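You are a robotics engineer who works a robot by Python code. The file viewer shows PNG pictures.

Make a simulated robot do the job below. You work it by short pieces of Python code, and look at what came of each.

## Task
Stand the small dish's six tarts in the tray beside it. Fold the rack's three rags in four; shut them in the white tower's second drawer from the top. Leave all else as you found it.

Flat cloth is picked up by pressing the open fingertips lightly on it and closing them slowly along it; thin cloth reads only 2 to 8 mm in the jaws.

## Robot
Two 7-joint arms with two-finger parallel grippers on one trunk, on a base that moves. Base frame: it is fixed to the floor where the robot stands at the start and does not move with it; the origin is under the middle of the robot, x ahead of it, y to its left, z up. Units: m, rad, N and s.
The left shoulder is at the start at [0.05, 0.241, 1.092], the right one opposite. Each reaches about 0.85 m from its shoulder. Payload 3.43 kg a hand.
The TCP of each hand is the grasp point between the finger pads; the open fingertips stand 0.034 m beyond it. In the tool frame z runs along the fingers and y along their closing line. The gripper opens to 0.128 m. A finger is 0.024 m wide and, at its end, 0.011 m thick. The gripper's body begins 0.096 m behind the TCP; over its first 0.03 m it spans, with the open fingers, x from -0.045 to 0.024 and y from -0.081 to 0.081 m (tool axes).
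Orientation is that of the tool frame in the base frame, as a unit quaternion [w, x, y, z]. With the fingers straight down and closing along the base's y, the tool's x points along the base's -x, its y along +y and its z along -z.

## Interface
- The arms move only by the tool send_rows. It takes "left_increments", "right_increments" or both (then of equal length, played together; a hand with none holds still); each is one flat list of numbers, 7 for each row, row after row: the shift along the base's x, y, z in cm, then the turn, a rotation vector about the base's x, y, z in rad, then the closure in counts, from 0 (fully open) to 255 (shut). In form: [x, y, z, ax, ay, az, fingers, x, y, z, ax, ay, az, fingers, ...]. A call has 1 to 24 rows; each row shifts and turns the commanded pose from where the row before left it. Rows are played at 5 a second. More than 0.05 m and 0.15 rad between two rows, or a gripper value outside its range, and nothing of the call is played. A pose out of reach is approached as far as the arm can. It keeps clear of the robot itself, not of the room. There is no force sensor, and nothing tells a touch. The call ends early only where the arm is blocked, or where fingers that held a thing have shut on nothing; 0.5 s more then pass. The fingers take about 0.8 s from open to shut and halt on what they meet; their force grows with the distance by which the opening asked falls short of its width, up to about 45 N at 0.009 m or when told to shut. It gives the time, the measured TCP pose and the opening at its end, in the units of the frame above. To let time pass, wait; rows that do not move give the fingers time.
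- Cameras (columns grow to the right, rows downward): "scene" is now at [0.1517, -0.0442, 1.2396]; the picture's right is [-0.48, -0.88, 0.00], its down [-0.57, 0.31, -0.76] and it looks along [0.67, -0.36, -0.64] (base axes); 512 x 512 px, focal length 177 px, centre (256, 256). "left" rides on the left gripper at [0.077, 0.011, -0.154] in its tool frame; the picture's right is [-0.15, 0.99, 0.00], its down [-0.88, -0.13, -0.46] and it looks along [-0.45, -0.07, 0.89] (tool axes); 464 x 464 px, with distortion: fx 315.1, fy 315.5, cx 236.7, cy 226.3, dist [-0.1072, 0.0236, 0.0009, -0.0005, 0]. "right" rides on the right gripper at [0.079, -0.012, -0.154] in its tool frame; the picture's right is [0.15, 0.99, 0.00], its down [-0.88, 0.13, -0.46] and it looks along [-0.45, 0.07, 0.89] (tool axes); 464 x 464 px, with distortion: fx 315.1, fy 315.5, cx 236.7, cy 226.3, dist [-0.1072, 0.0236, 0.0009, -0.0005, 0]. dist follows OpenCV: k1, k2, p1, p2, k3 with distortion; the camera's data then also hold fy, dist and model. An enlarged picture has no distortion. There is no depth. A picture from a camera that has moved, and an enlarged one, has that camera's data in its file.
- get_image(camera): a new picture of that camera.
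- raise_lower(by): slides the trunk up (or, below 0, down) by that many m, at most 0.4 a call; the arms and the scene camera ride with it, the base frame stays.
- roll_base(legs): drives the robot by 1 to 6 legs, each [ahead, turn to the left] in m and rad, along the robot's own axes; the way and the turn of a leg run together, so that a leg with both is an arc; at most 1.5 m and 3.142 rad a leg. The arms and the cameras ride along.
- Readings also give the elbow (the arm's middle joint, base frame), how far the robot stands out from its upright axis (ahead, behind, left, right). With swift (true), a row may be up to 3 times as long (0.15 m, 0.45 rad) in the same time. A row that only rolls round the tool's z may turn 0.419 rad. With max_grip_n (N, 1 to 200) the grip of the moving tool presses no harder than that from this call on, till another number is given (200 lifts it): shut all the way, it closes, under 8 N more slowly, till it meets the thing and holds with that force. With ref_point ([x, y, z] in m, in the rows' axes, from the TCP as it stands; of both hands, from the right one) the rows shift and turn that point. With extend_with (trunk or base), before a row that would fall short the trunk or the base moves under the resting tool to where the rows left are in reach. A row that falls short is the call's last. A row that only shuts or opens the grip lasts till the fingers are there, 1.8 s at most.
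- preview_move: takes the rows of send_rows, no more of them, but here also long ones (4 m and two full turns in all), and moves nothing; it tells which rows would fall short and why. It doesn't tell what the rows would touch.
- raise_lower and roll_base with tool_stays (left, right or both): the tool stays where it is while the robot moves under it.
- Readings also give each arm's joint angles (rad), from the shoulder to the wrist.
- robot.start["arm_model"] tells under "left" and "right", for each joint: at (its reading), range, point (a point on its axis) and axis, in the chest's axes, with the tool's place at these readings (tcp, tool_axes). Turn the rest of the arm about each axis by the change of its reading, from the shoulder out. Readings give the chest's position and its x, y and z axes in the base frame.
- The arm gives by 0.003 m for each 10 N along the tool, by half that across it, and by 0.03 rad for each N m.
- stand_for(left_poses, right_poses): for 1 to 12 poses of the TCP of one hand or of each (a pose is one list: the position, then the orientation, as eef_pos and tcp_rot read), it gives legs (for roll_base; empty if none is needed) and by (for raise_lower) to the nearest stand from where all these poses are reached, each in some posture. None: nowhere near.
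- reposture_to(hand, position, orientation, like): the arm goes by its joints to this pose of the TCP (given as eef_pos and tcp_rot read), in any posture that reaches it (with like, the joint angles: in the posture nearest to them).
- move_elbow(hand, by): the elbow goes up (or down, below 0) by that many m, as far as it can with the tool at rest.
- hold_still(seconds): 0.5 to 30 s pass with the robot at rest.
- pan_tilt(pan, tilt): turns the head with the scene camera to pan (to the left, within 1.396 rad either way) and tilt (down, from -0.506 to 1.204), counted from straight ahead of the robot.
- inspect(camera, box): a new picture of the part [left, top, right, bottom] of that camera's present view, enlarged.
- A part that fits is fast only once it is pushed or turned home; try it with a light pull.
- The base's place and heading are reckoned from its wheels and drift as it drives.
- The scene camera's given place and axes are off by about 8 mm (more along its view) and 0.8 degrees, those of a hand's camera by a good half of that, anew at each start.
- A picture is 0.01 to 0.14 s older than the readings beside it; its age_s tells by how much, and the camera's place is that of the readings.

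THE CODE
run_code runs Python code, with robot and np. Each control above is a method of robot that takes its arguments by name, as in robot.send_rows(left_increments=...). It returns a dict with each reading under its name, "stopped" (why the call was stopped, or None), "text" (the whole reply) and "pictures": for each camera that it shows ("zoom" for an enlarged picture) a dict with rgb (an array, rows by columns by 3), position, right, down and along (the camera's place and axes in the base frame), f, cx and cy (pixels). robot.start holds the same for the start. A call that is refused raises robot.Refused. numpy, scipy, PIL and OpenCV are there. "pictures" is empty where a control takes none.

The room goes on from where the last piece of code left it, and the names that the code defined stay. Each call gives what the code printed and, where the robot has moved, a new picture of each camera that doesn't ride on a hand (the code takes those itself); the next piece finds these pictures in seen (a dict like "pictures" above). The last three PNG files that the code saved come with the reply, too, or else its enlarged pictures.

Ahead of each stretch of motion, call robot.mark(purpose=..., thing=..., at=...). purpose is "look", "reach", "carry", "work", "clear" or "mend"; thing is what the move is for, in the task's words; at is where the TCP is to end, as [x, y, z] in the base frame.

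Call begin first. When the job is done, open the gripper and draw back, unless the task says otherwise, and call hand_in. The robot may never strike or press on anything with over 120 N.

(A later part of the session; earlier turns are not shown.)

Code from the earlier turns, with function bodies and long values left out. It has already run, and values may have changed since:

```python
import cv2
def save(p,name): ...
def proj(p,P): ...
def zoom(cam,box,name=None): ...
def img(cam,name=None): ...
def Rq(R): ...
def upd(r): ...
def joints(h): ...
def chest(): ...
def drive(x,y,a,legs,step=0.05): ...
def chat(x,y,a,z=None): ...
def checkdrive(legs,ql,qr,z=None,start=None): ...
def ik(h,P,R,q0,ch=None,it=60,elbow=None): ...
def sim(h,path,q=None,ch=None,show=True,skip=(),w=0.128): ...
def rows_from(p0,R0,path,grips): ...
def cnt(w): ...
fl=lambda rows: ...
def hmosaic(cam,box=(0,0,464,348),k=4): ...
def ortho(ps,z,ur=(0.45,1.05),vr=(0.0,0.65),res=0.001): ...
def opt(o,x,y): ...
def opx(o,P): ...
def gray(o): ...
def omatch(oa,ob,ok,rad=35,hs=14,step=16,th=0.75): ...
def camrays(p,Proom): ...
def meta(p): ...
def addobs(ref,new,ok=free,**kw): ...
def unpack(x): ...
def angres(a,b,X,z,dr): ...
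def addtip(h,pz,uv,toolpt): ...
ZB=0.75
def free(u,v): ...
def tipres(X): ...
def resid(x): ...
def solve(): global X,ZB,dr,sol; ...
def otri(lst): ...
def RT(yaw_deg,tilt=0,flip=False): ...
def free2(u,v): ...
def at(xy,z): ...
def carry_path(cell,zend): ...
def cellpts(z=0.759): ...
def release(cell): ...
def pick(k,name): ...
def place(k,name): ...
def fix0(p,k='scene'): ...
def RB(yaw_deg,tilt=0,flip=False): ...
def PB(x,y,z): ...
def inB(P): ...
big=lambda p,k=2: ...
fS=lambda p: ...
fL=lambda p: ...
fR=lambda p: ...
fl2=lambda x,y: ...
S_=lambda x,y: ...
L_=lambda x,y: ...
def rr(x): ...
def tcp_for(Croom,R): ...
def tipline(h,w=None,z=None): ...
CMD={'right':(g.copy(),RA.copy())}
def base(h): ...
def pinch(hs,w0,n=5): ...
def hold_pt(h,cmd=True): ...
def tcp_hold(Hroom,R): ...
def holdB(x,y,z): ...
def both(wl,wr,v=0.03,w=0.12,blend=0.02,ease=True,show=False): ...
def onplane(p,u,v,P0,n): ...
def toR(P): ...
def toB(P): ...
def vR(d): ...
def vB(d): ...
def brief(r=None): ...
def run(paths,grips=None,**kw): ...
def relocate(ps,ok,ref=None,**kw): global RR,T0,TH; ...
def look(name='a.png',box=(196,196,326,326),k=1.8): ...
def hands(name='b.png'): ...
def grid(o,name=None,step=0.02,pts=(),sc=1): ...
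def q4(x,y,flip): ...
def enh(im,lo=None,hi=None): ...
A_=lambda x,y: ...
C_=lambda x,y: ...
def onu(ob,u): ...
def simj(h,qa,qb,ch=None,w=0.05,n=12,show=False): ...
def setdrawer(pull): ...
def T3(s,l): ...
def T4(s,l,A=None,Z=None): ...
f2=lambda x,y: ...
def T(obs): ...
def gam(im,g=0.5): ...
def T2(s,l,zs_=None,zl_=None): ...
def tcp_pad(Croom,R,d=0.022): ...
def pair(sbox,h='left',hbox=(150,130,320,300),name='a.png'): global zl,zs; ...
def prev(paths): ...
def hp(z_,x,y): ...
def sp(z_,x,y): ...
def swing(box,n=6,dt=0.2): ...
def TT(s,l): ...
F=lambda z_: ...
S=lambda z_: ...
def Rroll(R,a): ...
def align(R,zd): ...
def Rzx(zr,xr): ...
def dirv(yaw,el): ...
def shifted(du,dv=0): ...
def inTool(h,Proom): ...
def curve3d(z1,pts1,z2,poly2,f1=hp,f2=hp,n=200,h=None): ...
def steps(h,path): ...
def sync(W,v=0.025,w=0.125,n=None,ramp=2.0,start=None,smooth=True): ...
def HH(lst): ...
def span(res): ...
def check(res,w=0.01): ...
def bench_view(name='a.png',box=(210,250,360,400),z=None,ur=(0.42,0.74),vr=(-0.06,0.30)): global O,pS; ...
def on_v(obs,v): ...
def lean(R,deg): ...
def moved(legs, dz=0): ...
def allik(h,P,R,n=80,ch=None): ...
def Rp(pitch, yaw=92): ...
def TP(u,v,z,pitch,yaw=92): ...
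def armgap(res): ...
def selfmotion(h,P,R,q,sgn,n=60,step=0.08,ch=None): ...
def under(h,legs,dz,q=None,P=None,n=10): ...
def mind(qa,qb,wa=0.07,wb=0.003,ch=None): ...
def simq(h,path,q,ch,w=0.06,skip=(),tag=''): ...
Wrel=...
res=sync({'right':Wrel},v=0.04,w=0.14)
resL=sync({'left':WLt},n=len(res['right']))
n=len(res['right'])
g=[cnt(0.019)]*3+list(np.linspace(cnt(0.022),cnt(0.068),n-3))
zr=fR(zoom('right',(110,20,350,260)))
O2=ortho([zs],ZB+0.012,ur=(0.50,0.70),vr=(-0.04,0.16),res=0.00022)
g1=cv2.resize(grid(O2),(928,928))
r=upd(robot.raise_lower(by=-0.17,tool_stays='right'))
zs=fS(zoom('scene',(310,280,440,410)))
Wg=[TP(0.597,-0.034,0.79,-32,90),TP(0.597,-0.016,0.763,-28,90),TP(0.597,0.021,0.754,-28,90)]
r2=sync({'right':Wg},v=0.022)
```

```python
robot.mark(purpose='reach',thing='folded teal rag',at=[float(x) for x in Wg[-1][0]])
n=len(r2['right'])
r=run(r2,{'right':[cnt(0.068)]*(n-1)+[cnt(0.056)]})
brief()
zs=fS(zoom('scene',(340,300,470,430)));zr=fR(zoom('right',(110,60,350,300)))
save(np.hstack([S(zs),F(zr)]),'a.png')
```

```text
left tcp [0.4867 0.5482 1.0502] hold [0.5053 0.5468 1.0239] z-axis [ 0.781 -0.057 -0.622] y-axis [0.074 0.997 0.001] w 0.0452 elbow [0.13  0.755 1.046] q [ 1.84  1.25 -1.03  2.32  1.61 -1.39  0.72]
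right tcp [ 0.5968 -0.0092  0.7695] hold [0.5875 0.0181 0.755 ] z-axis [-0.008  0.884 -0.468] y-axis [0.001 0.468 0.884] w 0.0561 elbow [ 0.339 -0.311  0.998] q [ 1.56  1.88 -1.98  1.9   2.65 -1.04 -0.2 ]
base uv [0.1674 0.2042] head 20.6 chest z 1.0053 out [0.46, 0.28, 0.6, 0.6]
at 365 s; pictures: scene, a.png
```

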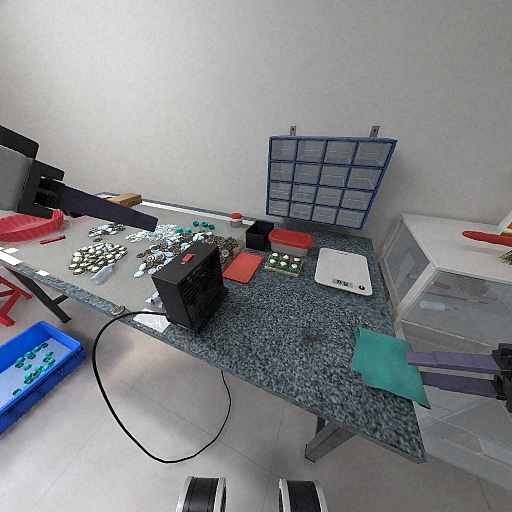

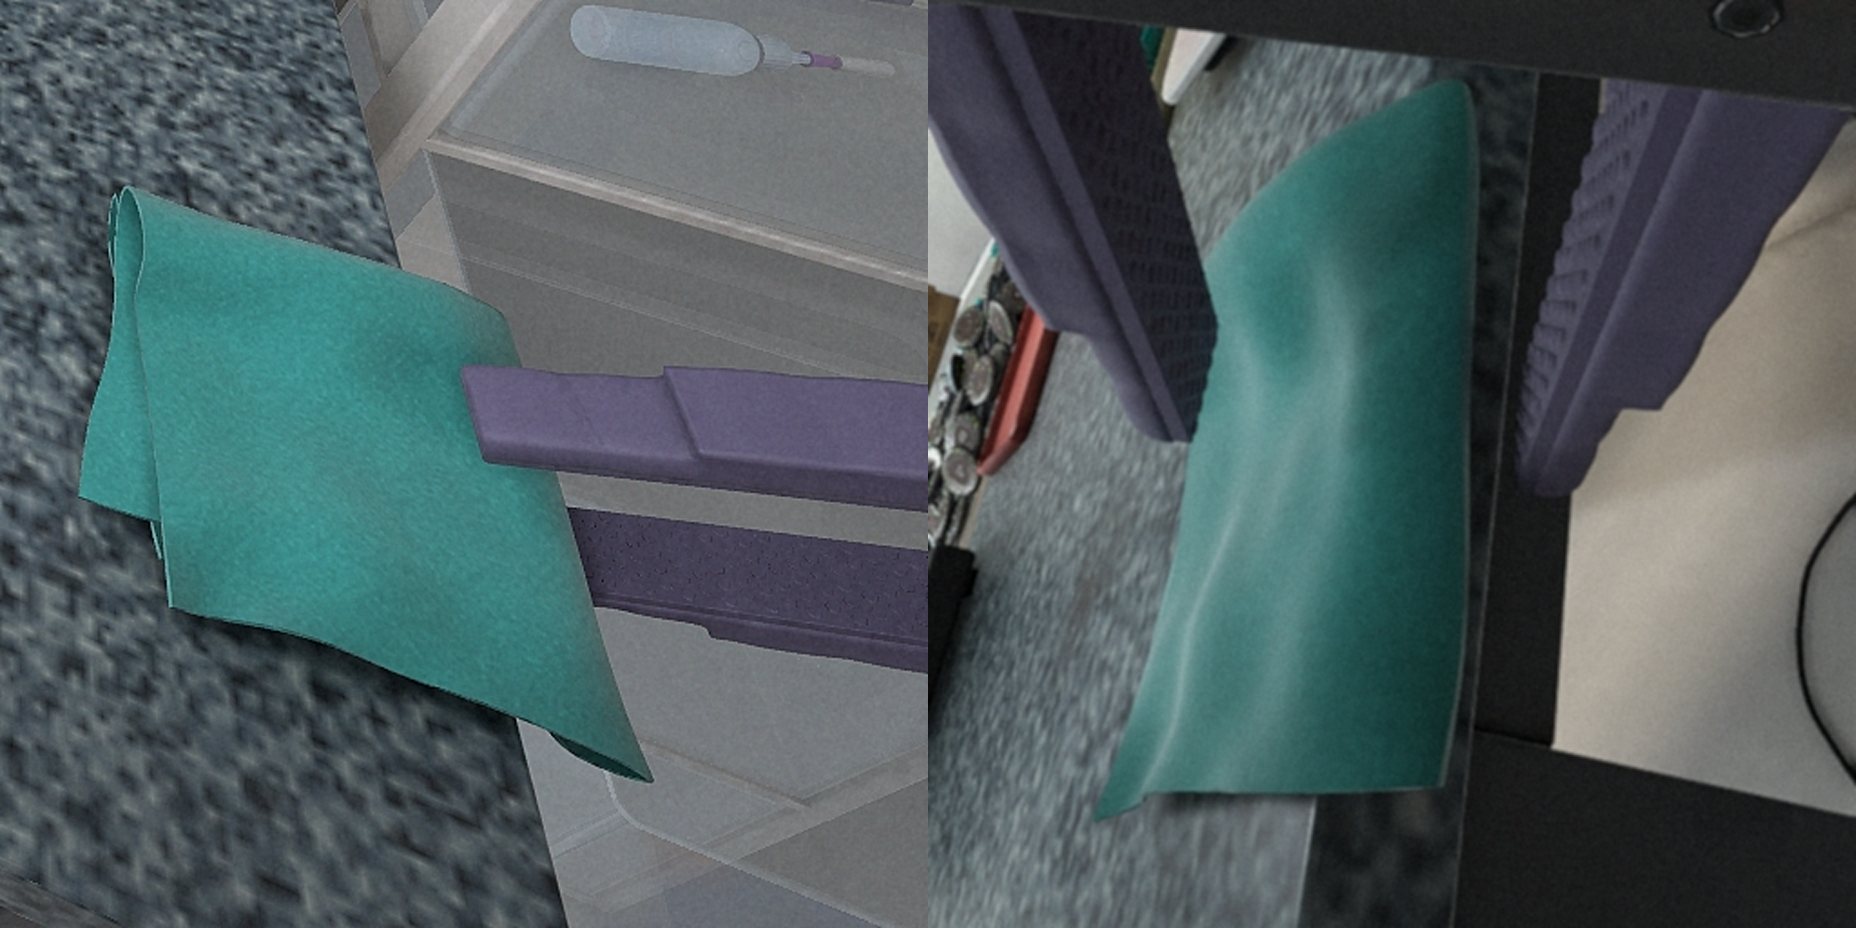

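```python
robot.mark(purpose='reach',thing='folded teal rag',at=[float(x) for x in Wg[-1][0]])
r=pinch(['right'],0.056,4)
brief()
zs=fS(zoom('scene',(340,300,470,430)));zr=fR(zoom('right',(110,60,350,300)))
save(np.hstack([S(zs),F(zr)]),'a.png')
```

```text
left tcp [0.4868 0.5482 1.0501] hold [0.5054 0.5469 1.0238] z-axis [ 0.781 -0.057 -0.622] y-axis [0.074 0.997 0.001] w 0.0452 elbow [0.13  0.755 1.046] q [ 1.84  1.25 -1.03  2.32  1.61 -1.39  0.72]
right tcp [ 0.5979 -0.0097  0.7697] hold [0.5886 0.0176 0.7553] z-axis [-0.01   0.884 -0.467] y-axis [-0.001  0.467  0.884] w 0.0129 elbow [ 0.34  -0.311  0.998] q [ 1.56  1.87 -1.98  1.9   2.65 -1.04 -0.2 ]
base uv [0.1675 0.2041] head 20.6 chest z 1.0053 out [0.46, 0.28, 0.6, 0.6]
at 370 s; pictures: scene, a.png
```

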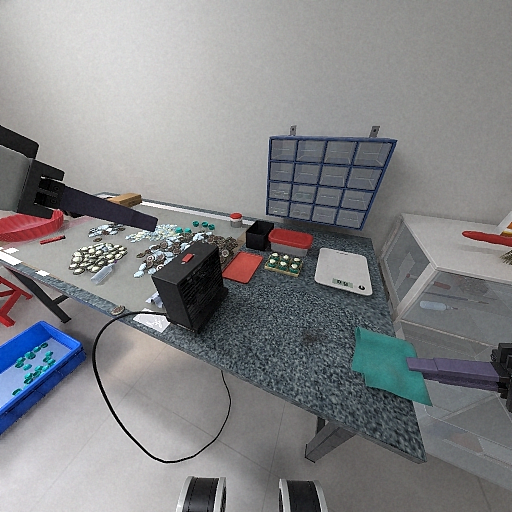

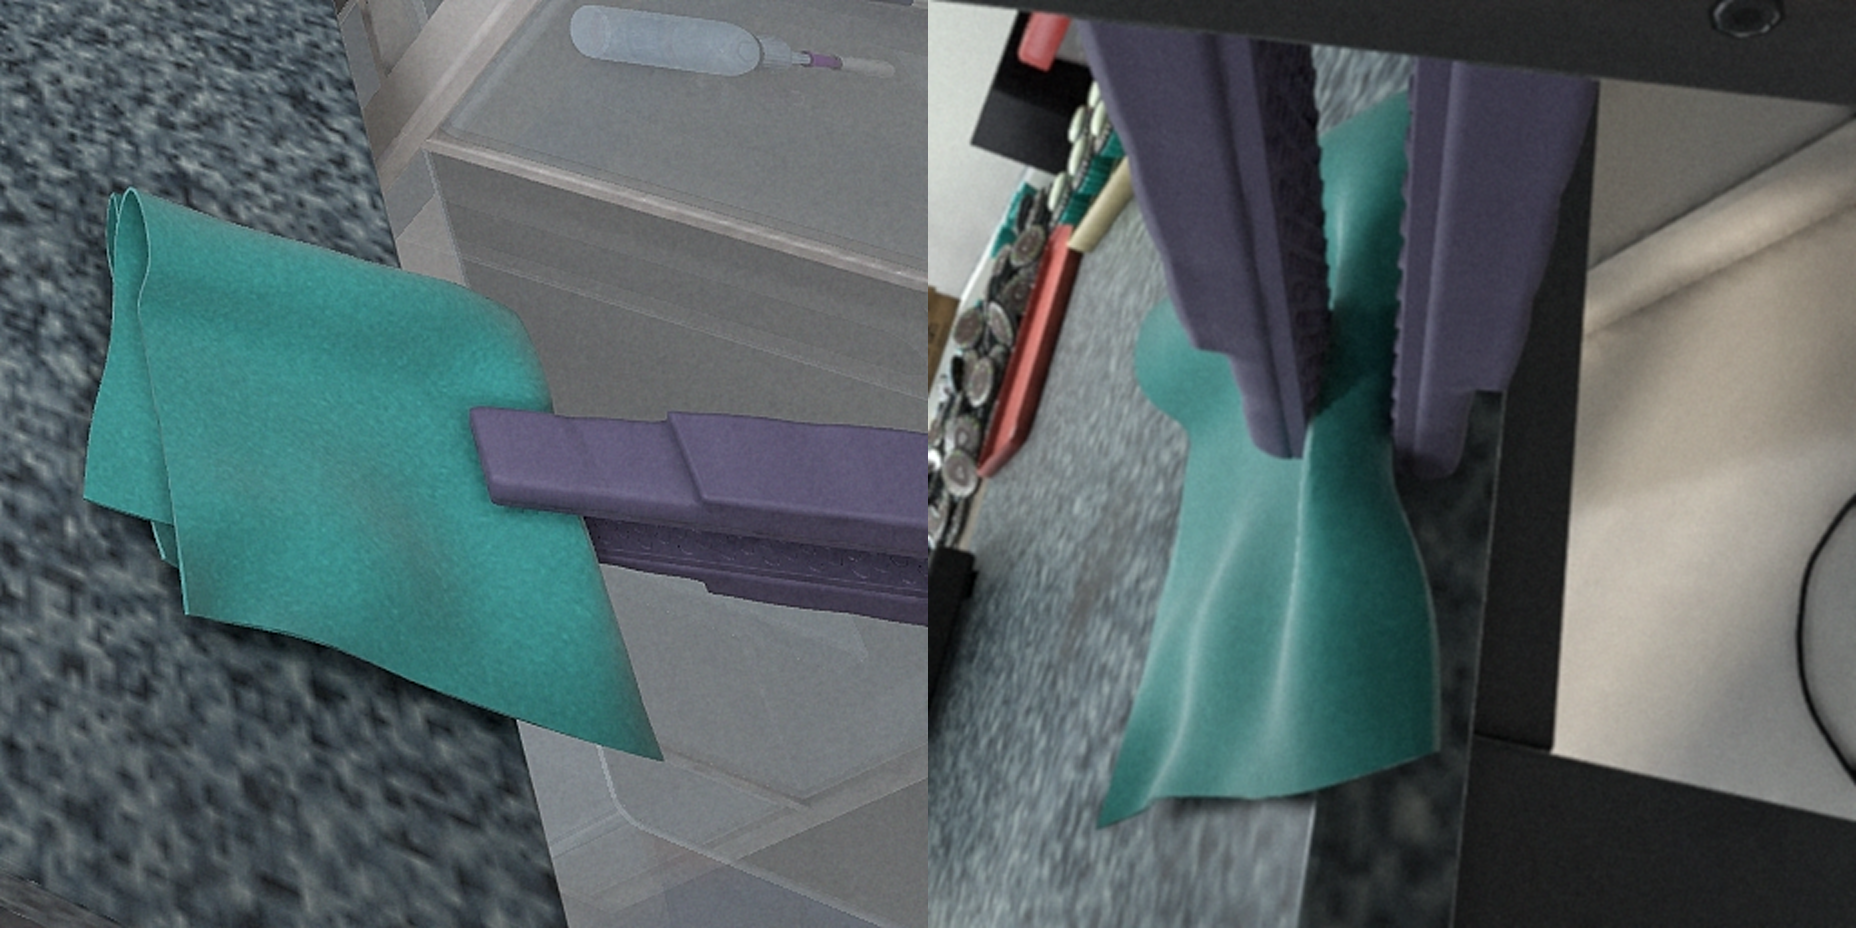

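```python
print(r['text'][:900])
r_=robot.get_image(camera='right');print({k:v for k,v in r_.items() if k not in('pictures','text')}.keys());print(r_['text'][:500])
zr=fR(zoom('right',(180,130,280,230)));zs=fS(zoom('scene',(390,340,450,400)))
save(np.hstack([S(zs),F(zr)]),'a.png')
```

```text
time: 369.5
left_eef_pos: [0.6378, 0.3582, 1.0501]
left_tcp_rot: [0.426, 0.181, 0.882, -0.087]
left_width: 0.0452
left_joint angles: [1.843, 1.251, -1.028, 2.318, 1.614, -1.393, 0.723]
left_elbow: [0.367, 0.67, 1.046]
right_eef_pos: [0.5619, -0.2056, 0.7697]
right_tcp_rot: [0.081, 0.138, 0.845, 0.51]
right_width: 0.0129
right_joint angles: [1.559, 1.874, -1.979, 1.899, 2.653, -1.045, -0.195]
right_elbow: [0.22, -0.407, 0.998]
right joints allow a turn about the tool's z of: [3.316, -3.316]
trunk travel left (down, up): [-0.177, 0.224]
robot x, y, heading: [0.2241, 0.1363, 0.029]
stands out: [0.46, 0.28, 0.6, 0.6]
chest position: [0.2275, 0.1356, 1.0053]
chest axes: [[0.9995, 0.0324, 0.0], [-0.0324, 0.9995, 0.0], [0.0, 0.0, 1.0]]
head pan, tilt: [0.002, 0.62]
dict_keys(['stopped', 'taken'])
taken
at 370 s; pictures: a.png
```

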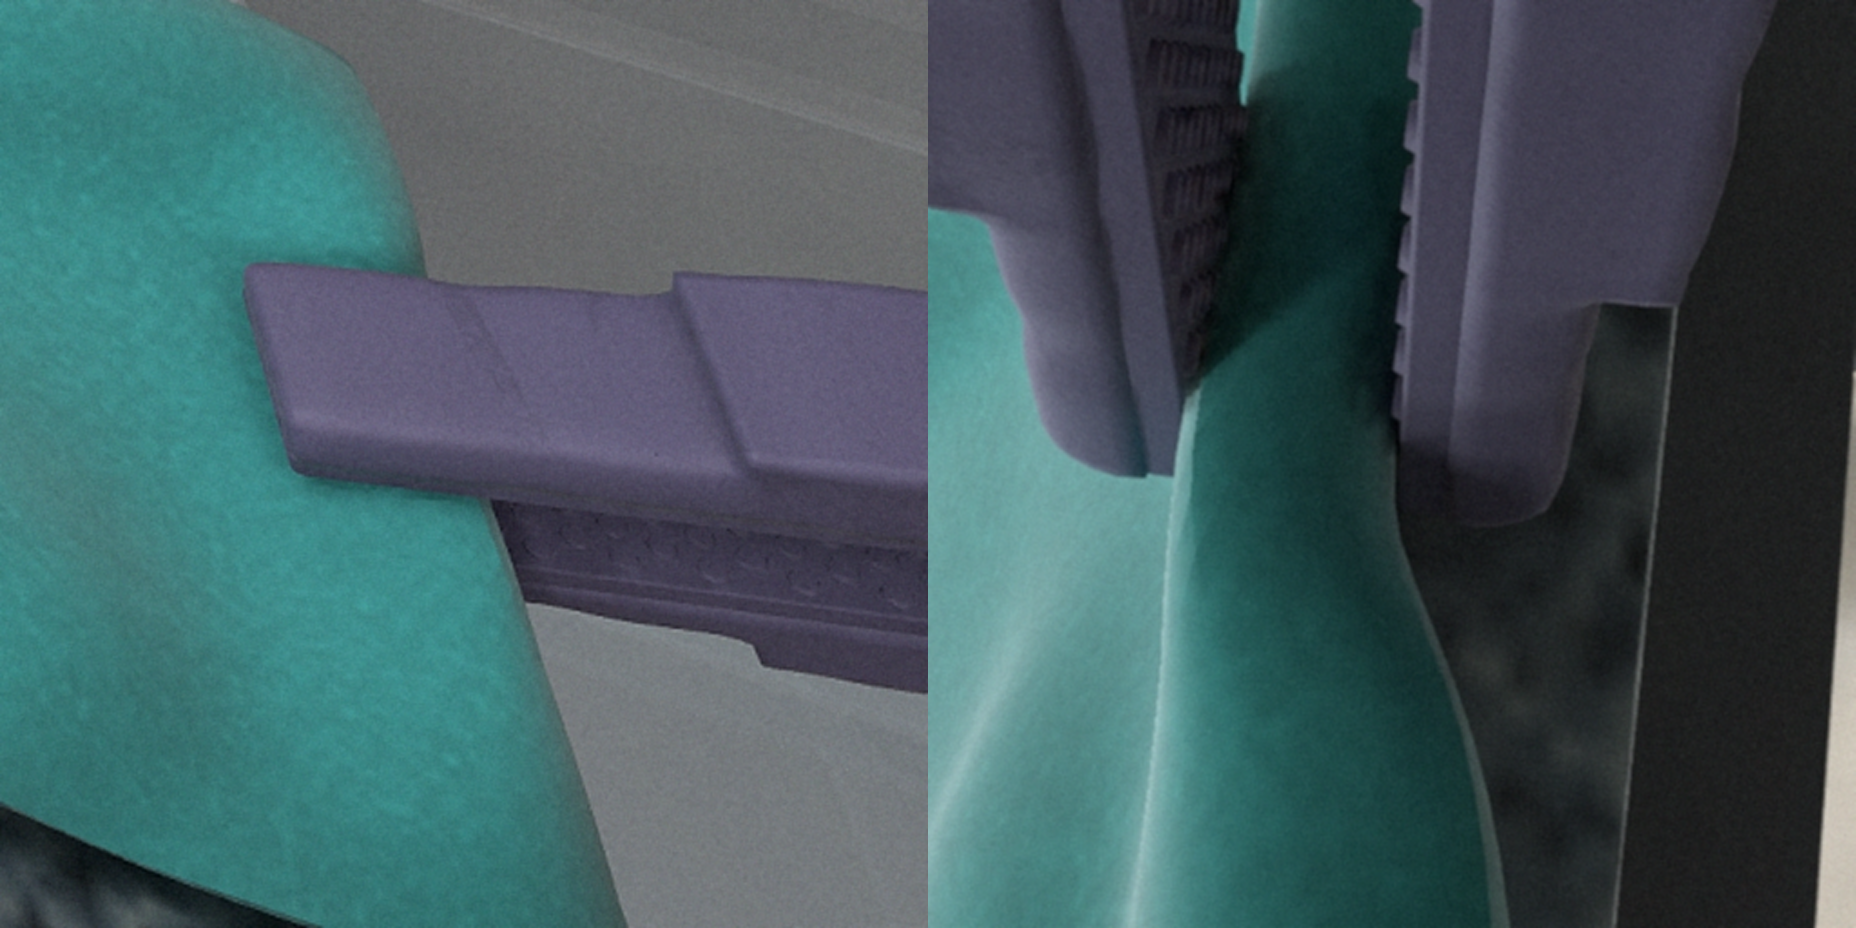

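```python
r=run({'right':[base('right')]},{'right':[255]},max_grip_n=35)
print(r['right_width'],r['time'])
zr=fR(zoom('right',(180,130,280,230)));zs=fS(zoom('scene',(340,300,470,430)))
save(np.hstack([S(zs),F(zr)]),'a.png')
```

```text
0.01 370.4
at 370 s; pictures: scene, a.png
```

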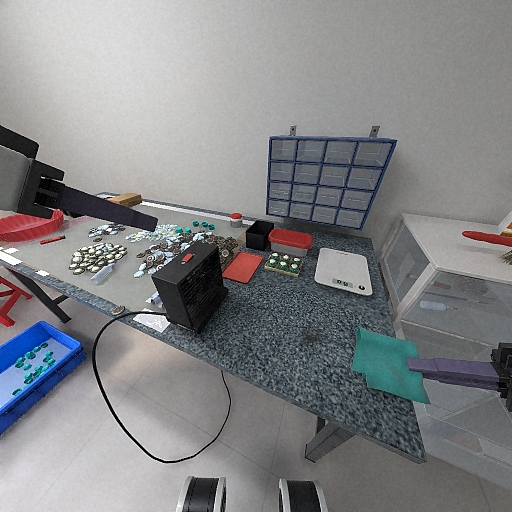

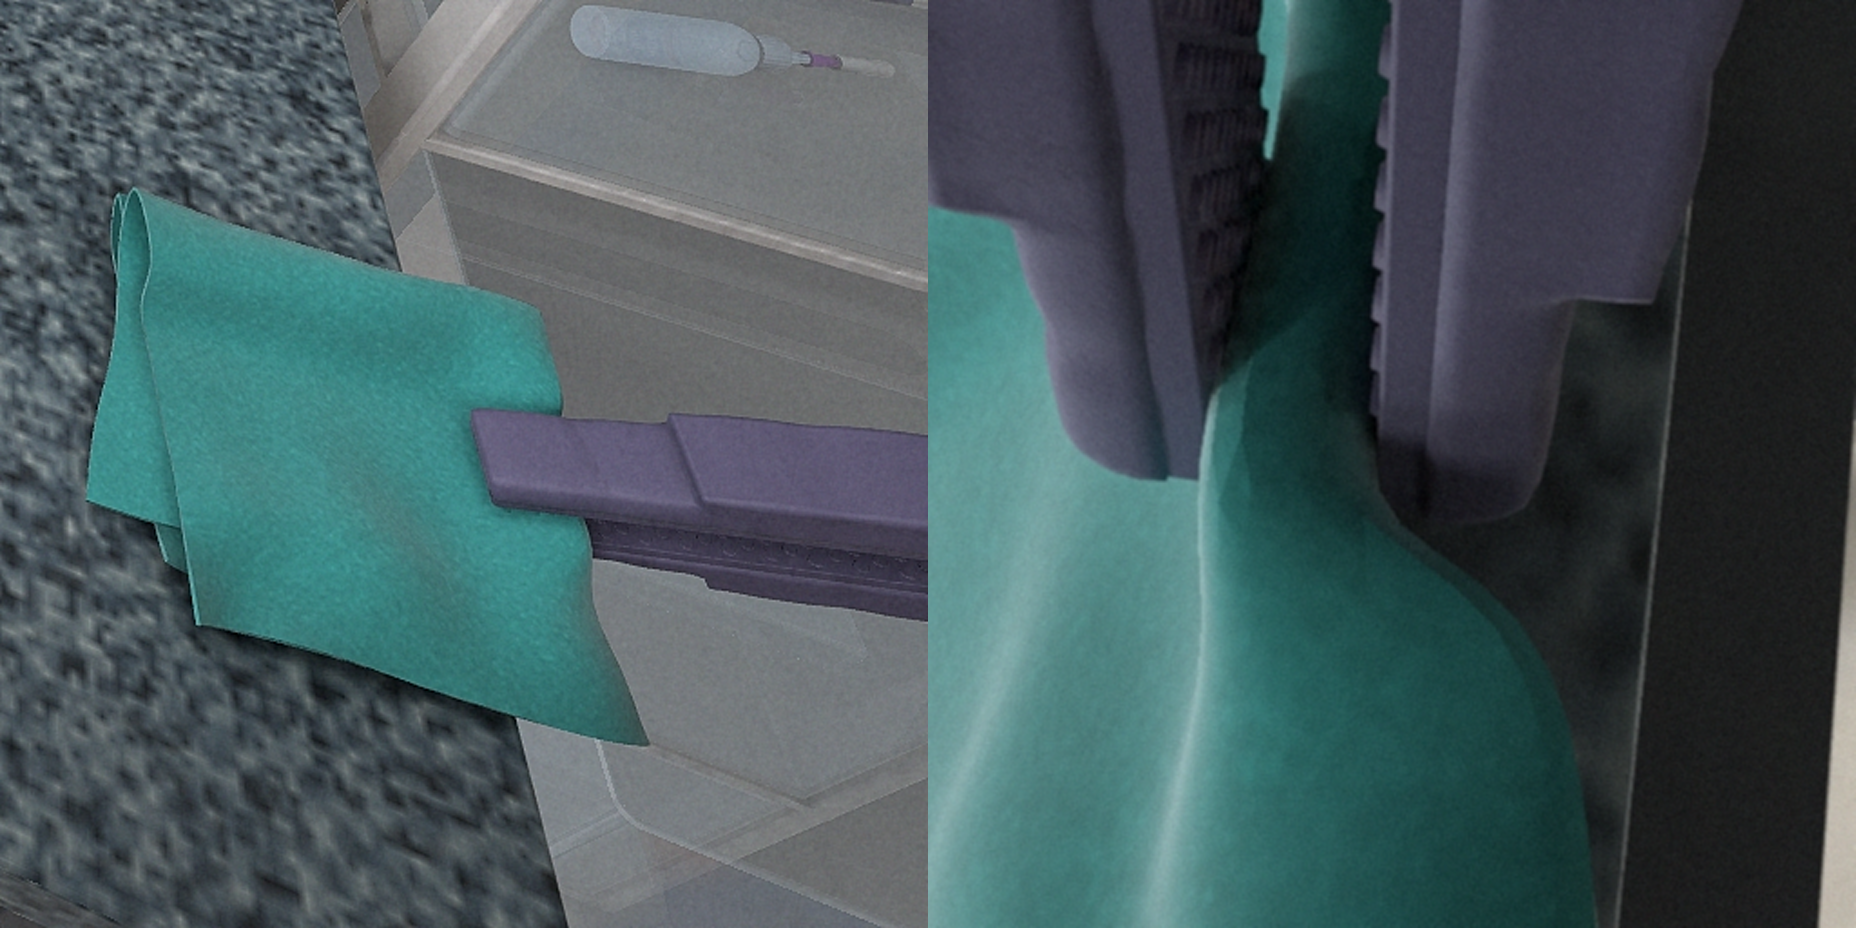

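```python
Wl=[TP(0.598,0.022,0.782,-38,90),TP(0.601,0.022,0.828,-56,90)]
r2=sync({'right':Wl},v=0.018,w=0.11);simq('right',r2['right'],joints('right'),chest(),0.01,skip=[('leg','finger')]);prev(r2)
robot.mark(purpose='carry',thing='folded teal rag',at=[float(x) for x in TP(0.70,-0.175,0.468,-60,90)[0]])
r=run(r2);print(r['right_width'],joints('right').round(2))
zs=fS(zoom('scene',(335,285,465,415)));zr=fR(zoom('right',(110,90,350,330)))
save(np.hstack([S(zs),F(zr)]),'a.png')
```

```text
right err 0.0 q [ 1.51  1.8  -1.36  2.15  2.12 -1.31  0.68] elb [ 0.36 -0.31  1.01] [('bench', 'r.finger', 0.01), ('post', 'r.fore', 0.053), ('post', 'r.upper', 0.053), ('shelf', 'r.fore', 0.088)]
every row is in reach
right off by mm [ 0.8 -0.9 -0.8]
0.0092 [ 1.5   1.81 -1.36  2.14  2.13 -1.3   0.66]
at 372 s; pictures: scene, a.png
```

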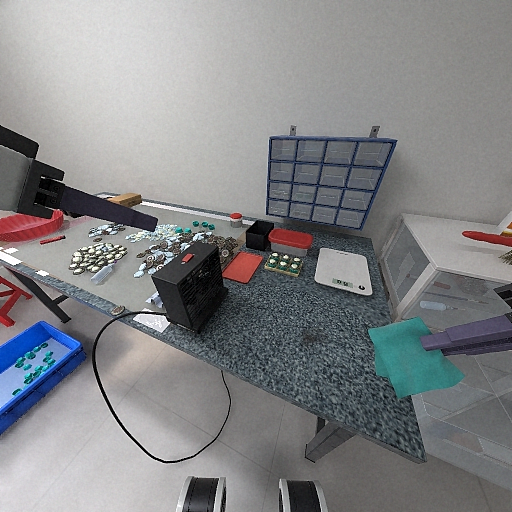

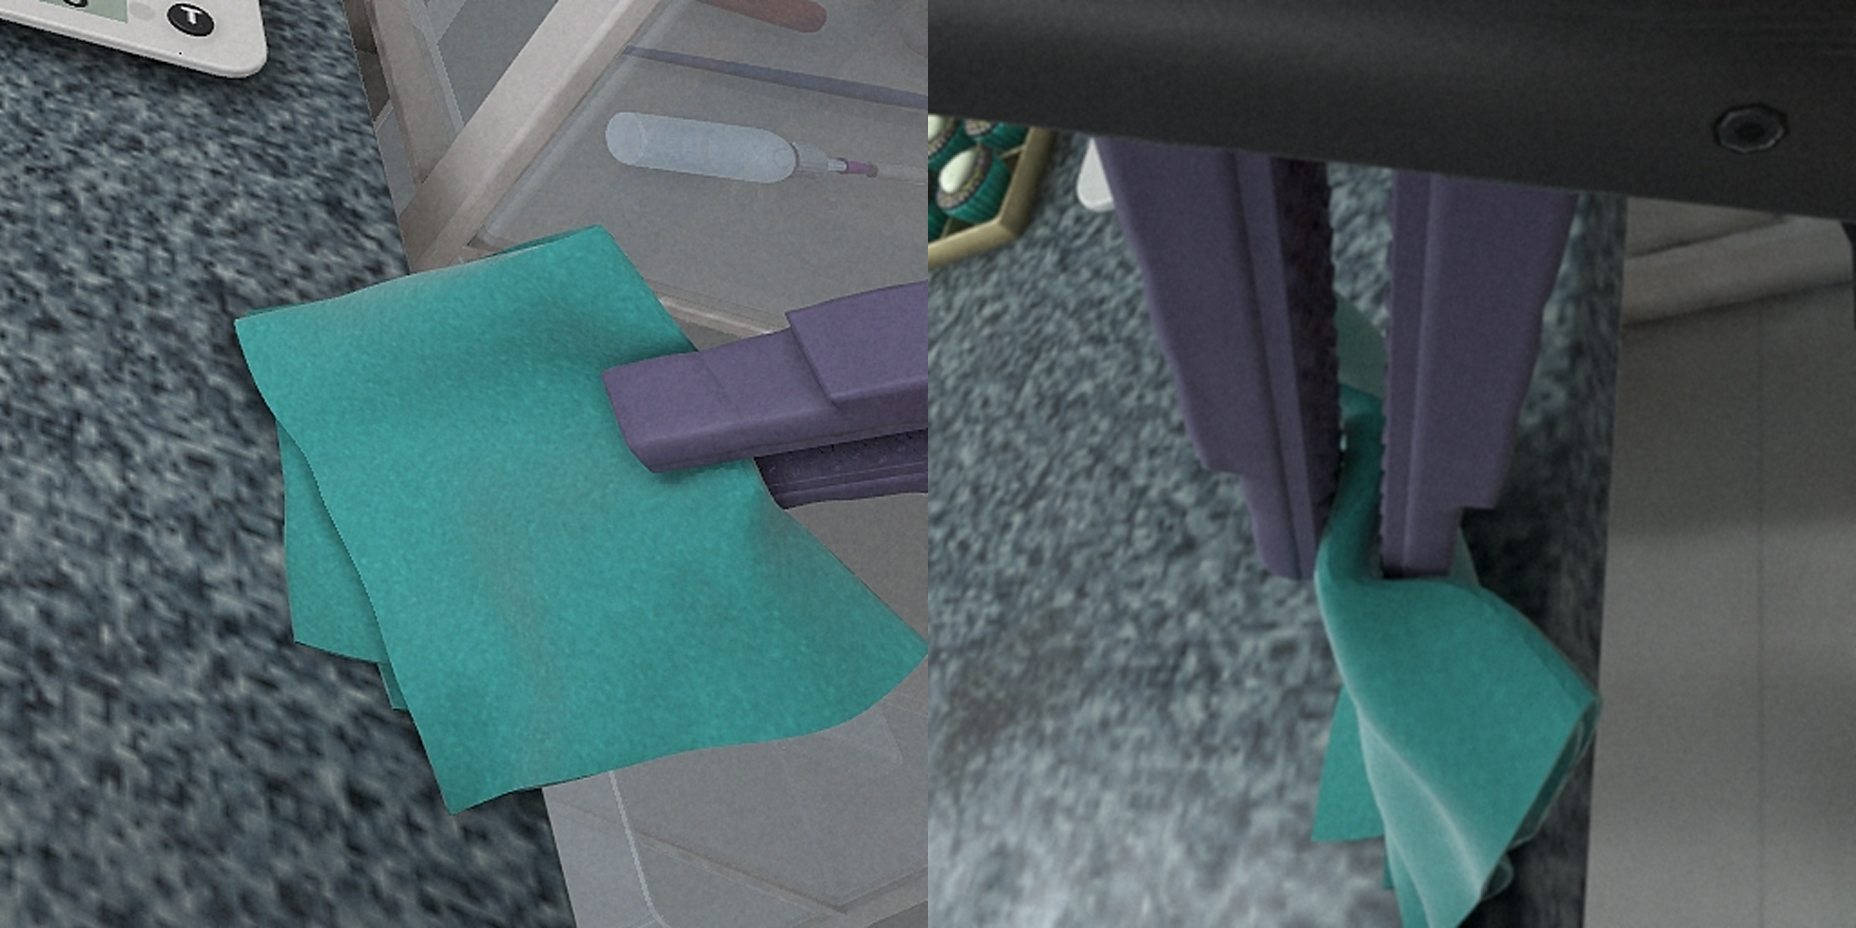

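```python
Wc=[TP(0.607,0.012,0.866,-68,90),TP(0.640,-0.04,0.872,-76,90),TP(0.685,-0.115,0.83,-78,90),TP(0.70,-0.14,0.76,-78,90)]
r2=sync({'right':Wc},v=0.022,w=0.11);simq('right',r2['right'],joints('right'),chest(),0.01,skip=[('leg','finger')]);prev(r2);print(len(r2['right']))
r=run(r2);print(r['right_width'],joints('right').round(2))
r=upd(robot.pan_tilt(pan=-0.85,tilt=0.75))
pS=fS(img('scene'));x,y=proj(pS,toB([0.70,-0.16,0.65]))[0];print(x,y)
zs=fS(zoom('scene',(int(x-70),int(y-70),int(x+70),int(y+70))));zr=fR(img('right'))
save(np.hstack([S(zs),F(zr)]),'a.png')
```

```text
right err 0.0 q [ 1.39  1.63 -1.34  1.66  1.78 -1.54  0.4 ] elb [ 0.42 -0.29  1.01] [('tophandle', 'r.body', 0.053), ('post', 'r.fore', 0.06), ('post', 'r.upper', 0.06), ('tower', 'r.body', 0.078)]
every row is in reach
14
right off by mm [ 1.  -0.5 -1.1]
0.0092 [ 1.32  1.63 -1.28  1.65  1.79 -1.53  0.38]
288.56547494431464 261.0564470418873
at 377 s; pictures: scene, a.png
```

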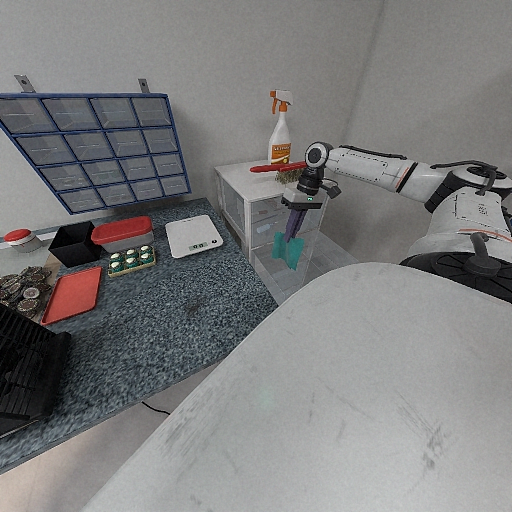

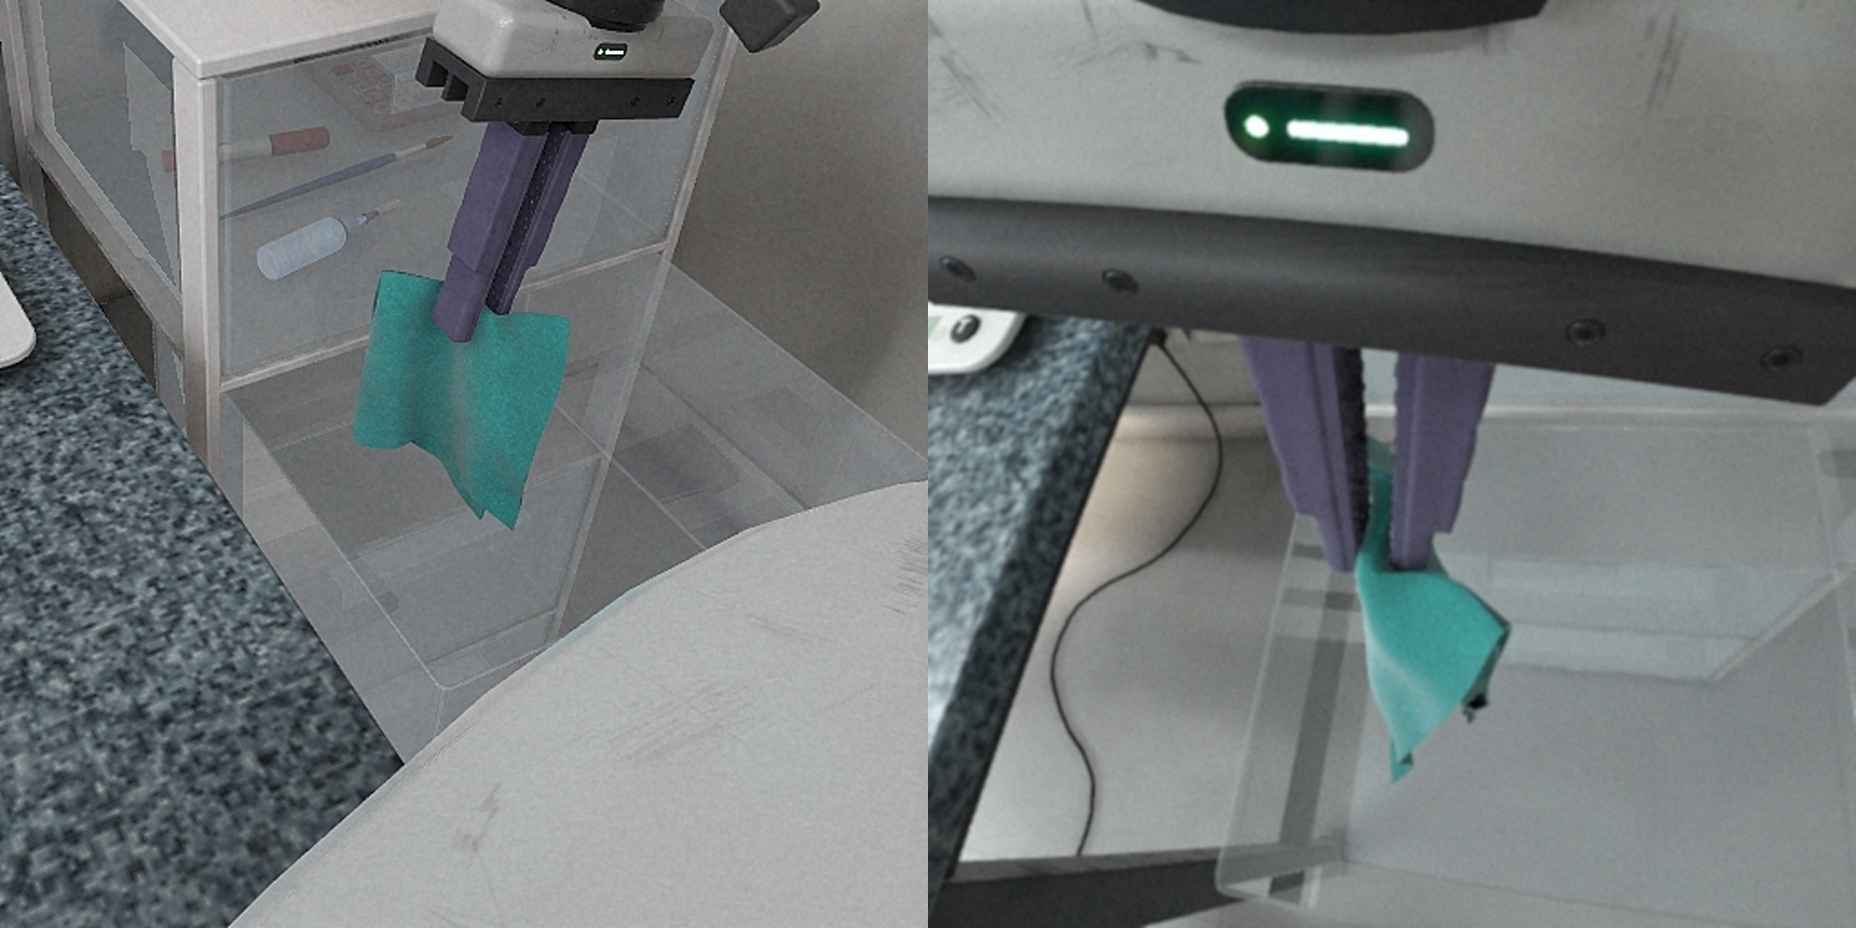

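```python
def wire(p,segs,size=928,flip=False,col=(255,255,0)):
    k=size/p['rgb'].shape[0];im=cv2.resize(p['rgb'],(size,size),interpolation=cv2.INTER_CUBIC).copy()
    for a,b in segs:
        P=toB(np.linspace(np.array(a,float),np.array(b,float),25));ok=(P-p['position'])@np.array(p['along'])>0.5*np.linalg.norm(P-p['position'],axis=1)
        for x,y in proj(p,P)[ok]:
            if abs(x)<3000 and abs(y)<3000: cv2.circle(im,(int(x*k),int(y*k)),2,col,-1)
    return np.ascontiguousarray(im[::-1,::-1]) if flip else im
u0,u1,v0,v1=0.574,0.823,-0.416,-0.062
DS=[((u0,v0,z),(u0,v1,z)) for z in(0.45,0.655)]+[((u0,v,z),(u1,v,z)) for z in(0.45,0.655) for v in(v0,v1)]+[((u0,v,0.45),(u0,v,0.655)) for v in(v0,v1)]+[((u1,v0,0.655),(u1,v1,0.655))]
save(np.hstack([wire(zs,DS),wire(zr,DS,flip=True)]),'a.png')
z2=fR(zoom('right',(160,50,290,180)));z3=fS(zoom('scene',(262,224,314,276)))
save(np.hstack([S(z3),F(z2)]),'b.png')
```

```text
at 377 s; pictures: a.png, b.png
```

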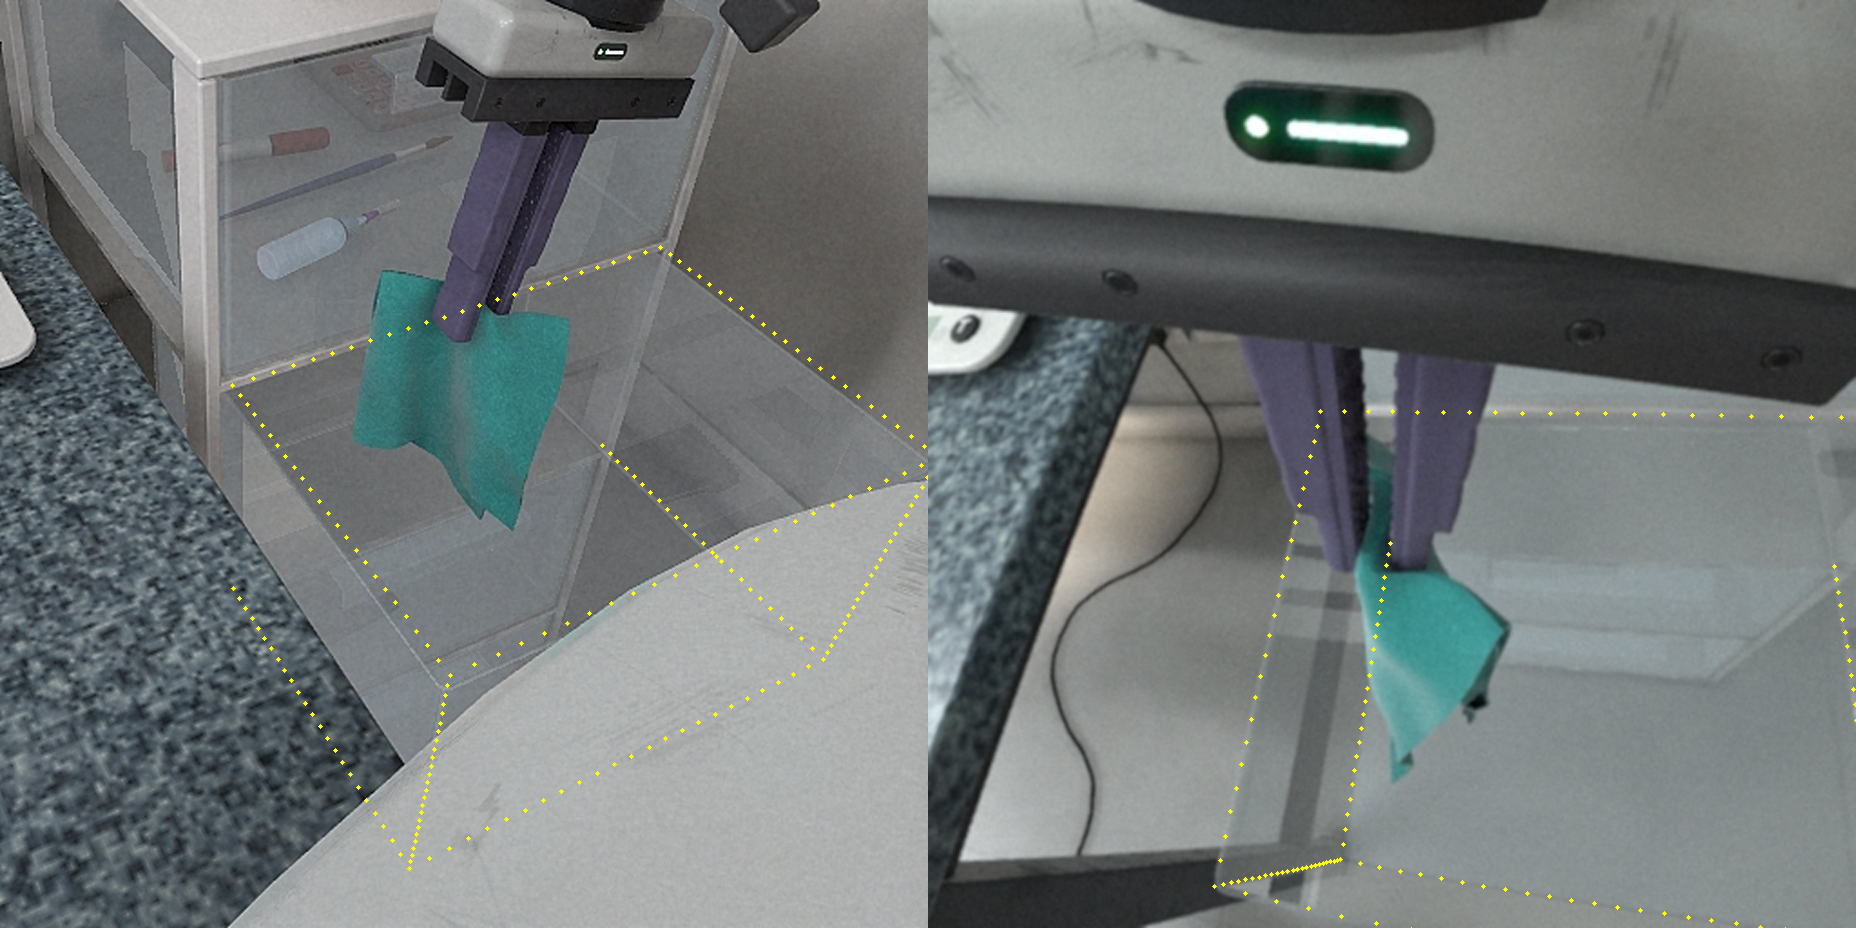

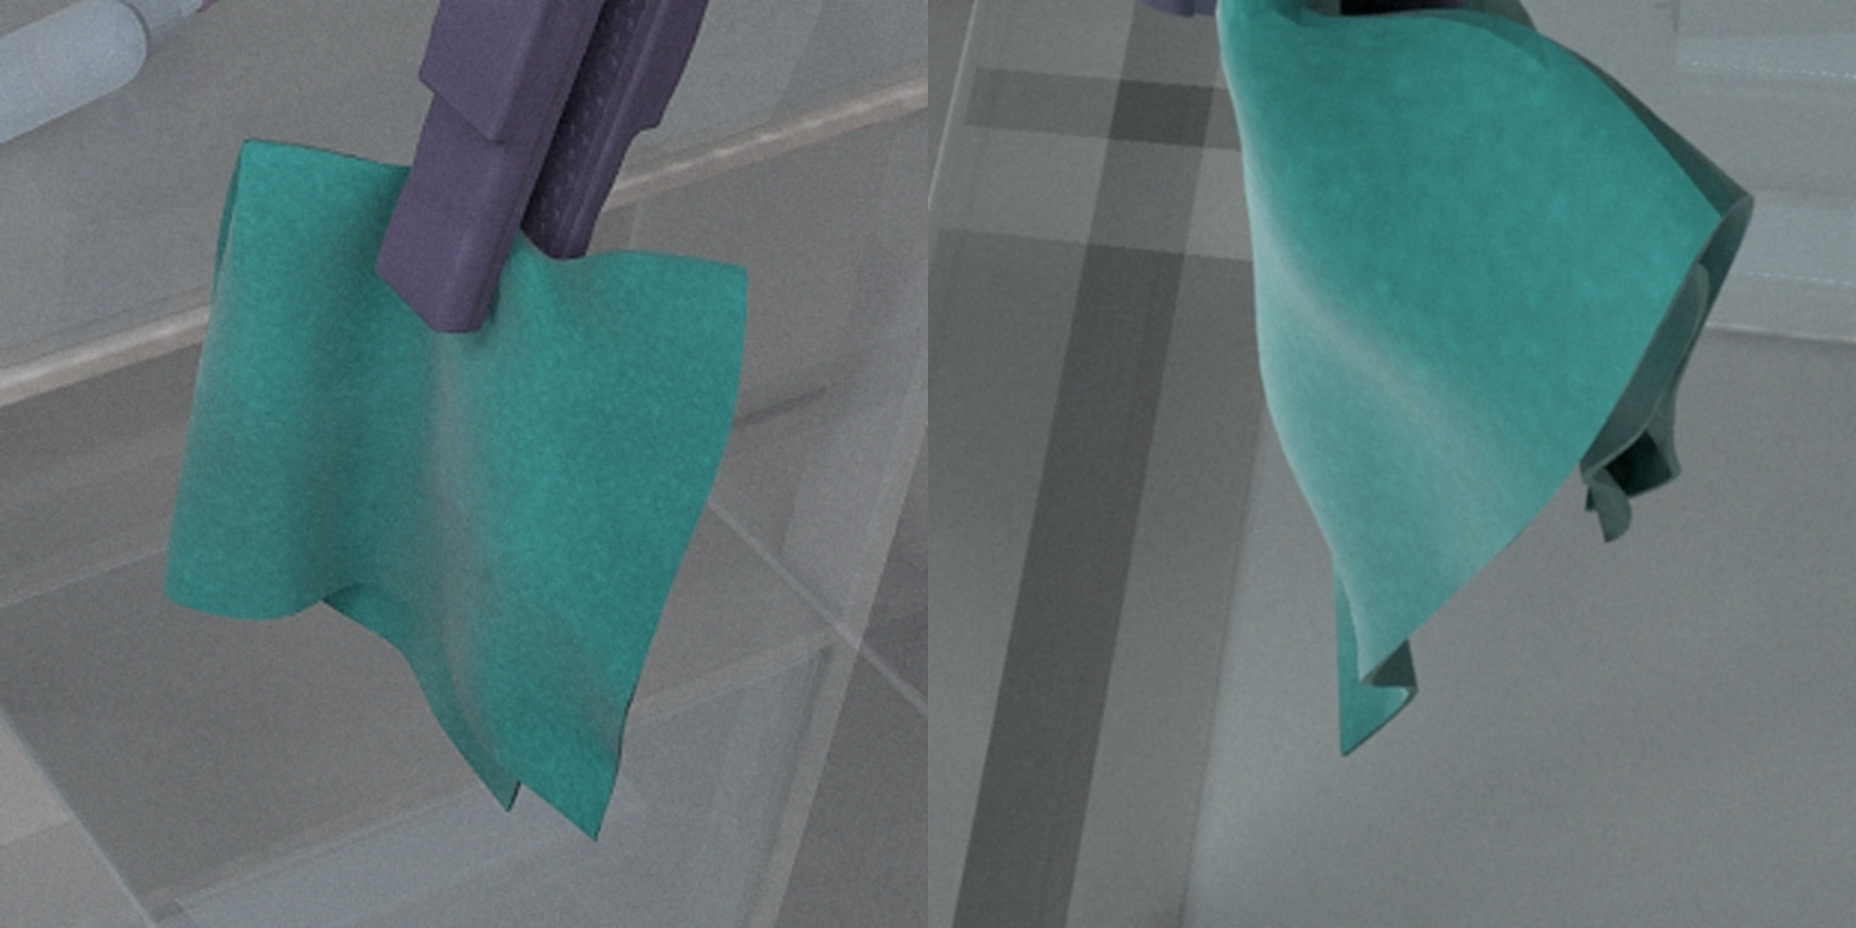

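```python
print(T([sp(z3,597,838),hp(z2,1365-928,680)]),T([sp(z3,510,810),hp(z2,1343-928,755)]),T([sp(z3,746,268),hp(z2,1745-928,200)]))
Wd=[TP(0.70,-0.23,0.725,-88,90),TP(0.70,-0.325,0.66,-98,90),TP(0.70,-0.352,0.595,-103,90),TP(0.70,-0.350,0.558,-106,90),TP(0.70,-0.333,0.522,-111,90),TP(0.70,-0.313,0.492,-116,90),TP(0.70,-0.296,0.474,-120,90)]
r2=sync({'right':Wd},v=0.02,w=0.11);simq('right',r2['right'],joints('right'),chest(),0.01);prev(r2);print(len(r2['right']))
```

```text
(array([ 0.635, -0.14 ,  0.667]), array([0.0026, 0.0026])) (array([ 0.636, -0.132,  0.671]), array([0.0094, 0.0094])) (array([ 0.673, -0.186,  0.771]), array([0.0001, 0.0001]))
 right err 0.0 q [ 0.93  1.19 -1.73  1.24  1.04 -1.07  0.76] elb [ 0.5  -0.23  0.92] [('dfloor', 'r.finger', 0.018), ('dfront', 'r.cam', 0.026), ('dhandle', 'r.cam', 0.031), ('tophandle', 'r.wrist', 0.045)]
every row is in reach
22
at 377 s; pictures: scene
```

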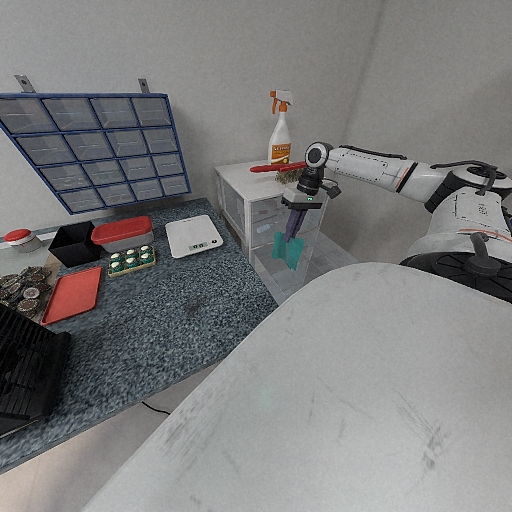

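```python
Wd=[TP(0.703,-0.23,0.725,-88,90),TP(0.705,-0.325,0.66,-98,90),TP(0.705,-0.354,0.59,-103,90),TP(0.705,-0.353,0.552,-106,90),TP(0.705,-0.335,0.520,-111,90)]
r2=sync({'right':Wd},v=0.02,w=0.11)
r=run(r2);print(r['right_width'],joints('right').round(2))
def sview(P,half=45):
    pS=fS(img('scene'));x,y=proj(pS,toB(np.array(P,float)))[0];return fS(zoom('scene',(int(x-half),int(y-half),int(x+half),int(y+half))))
zs=sview((0.70,-0.34,0.51),32);zr=fR(zoom('right',(110,20,350,260)))
save(np.hstack([S(zs),F(zr)]),'a.png')
```

```text
right off by mm [ 0.4 -0.4 -1.6]
0.0032 [ 0.96  1.37 -1.66  1.22  1.29 -1.    0.42]
at 381 s; pictures: scene, a.png
```

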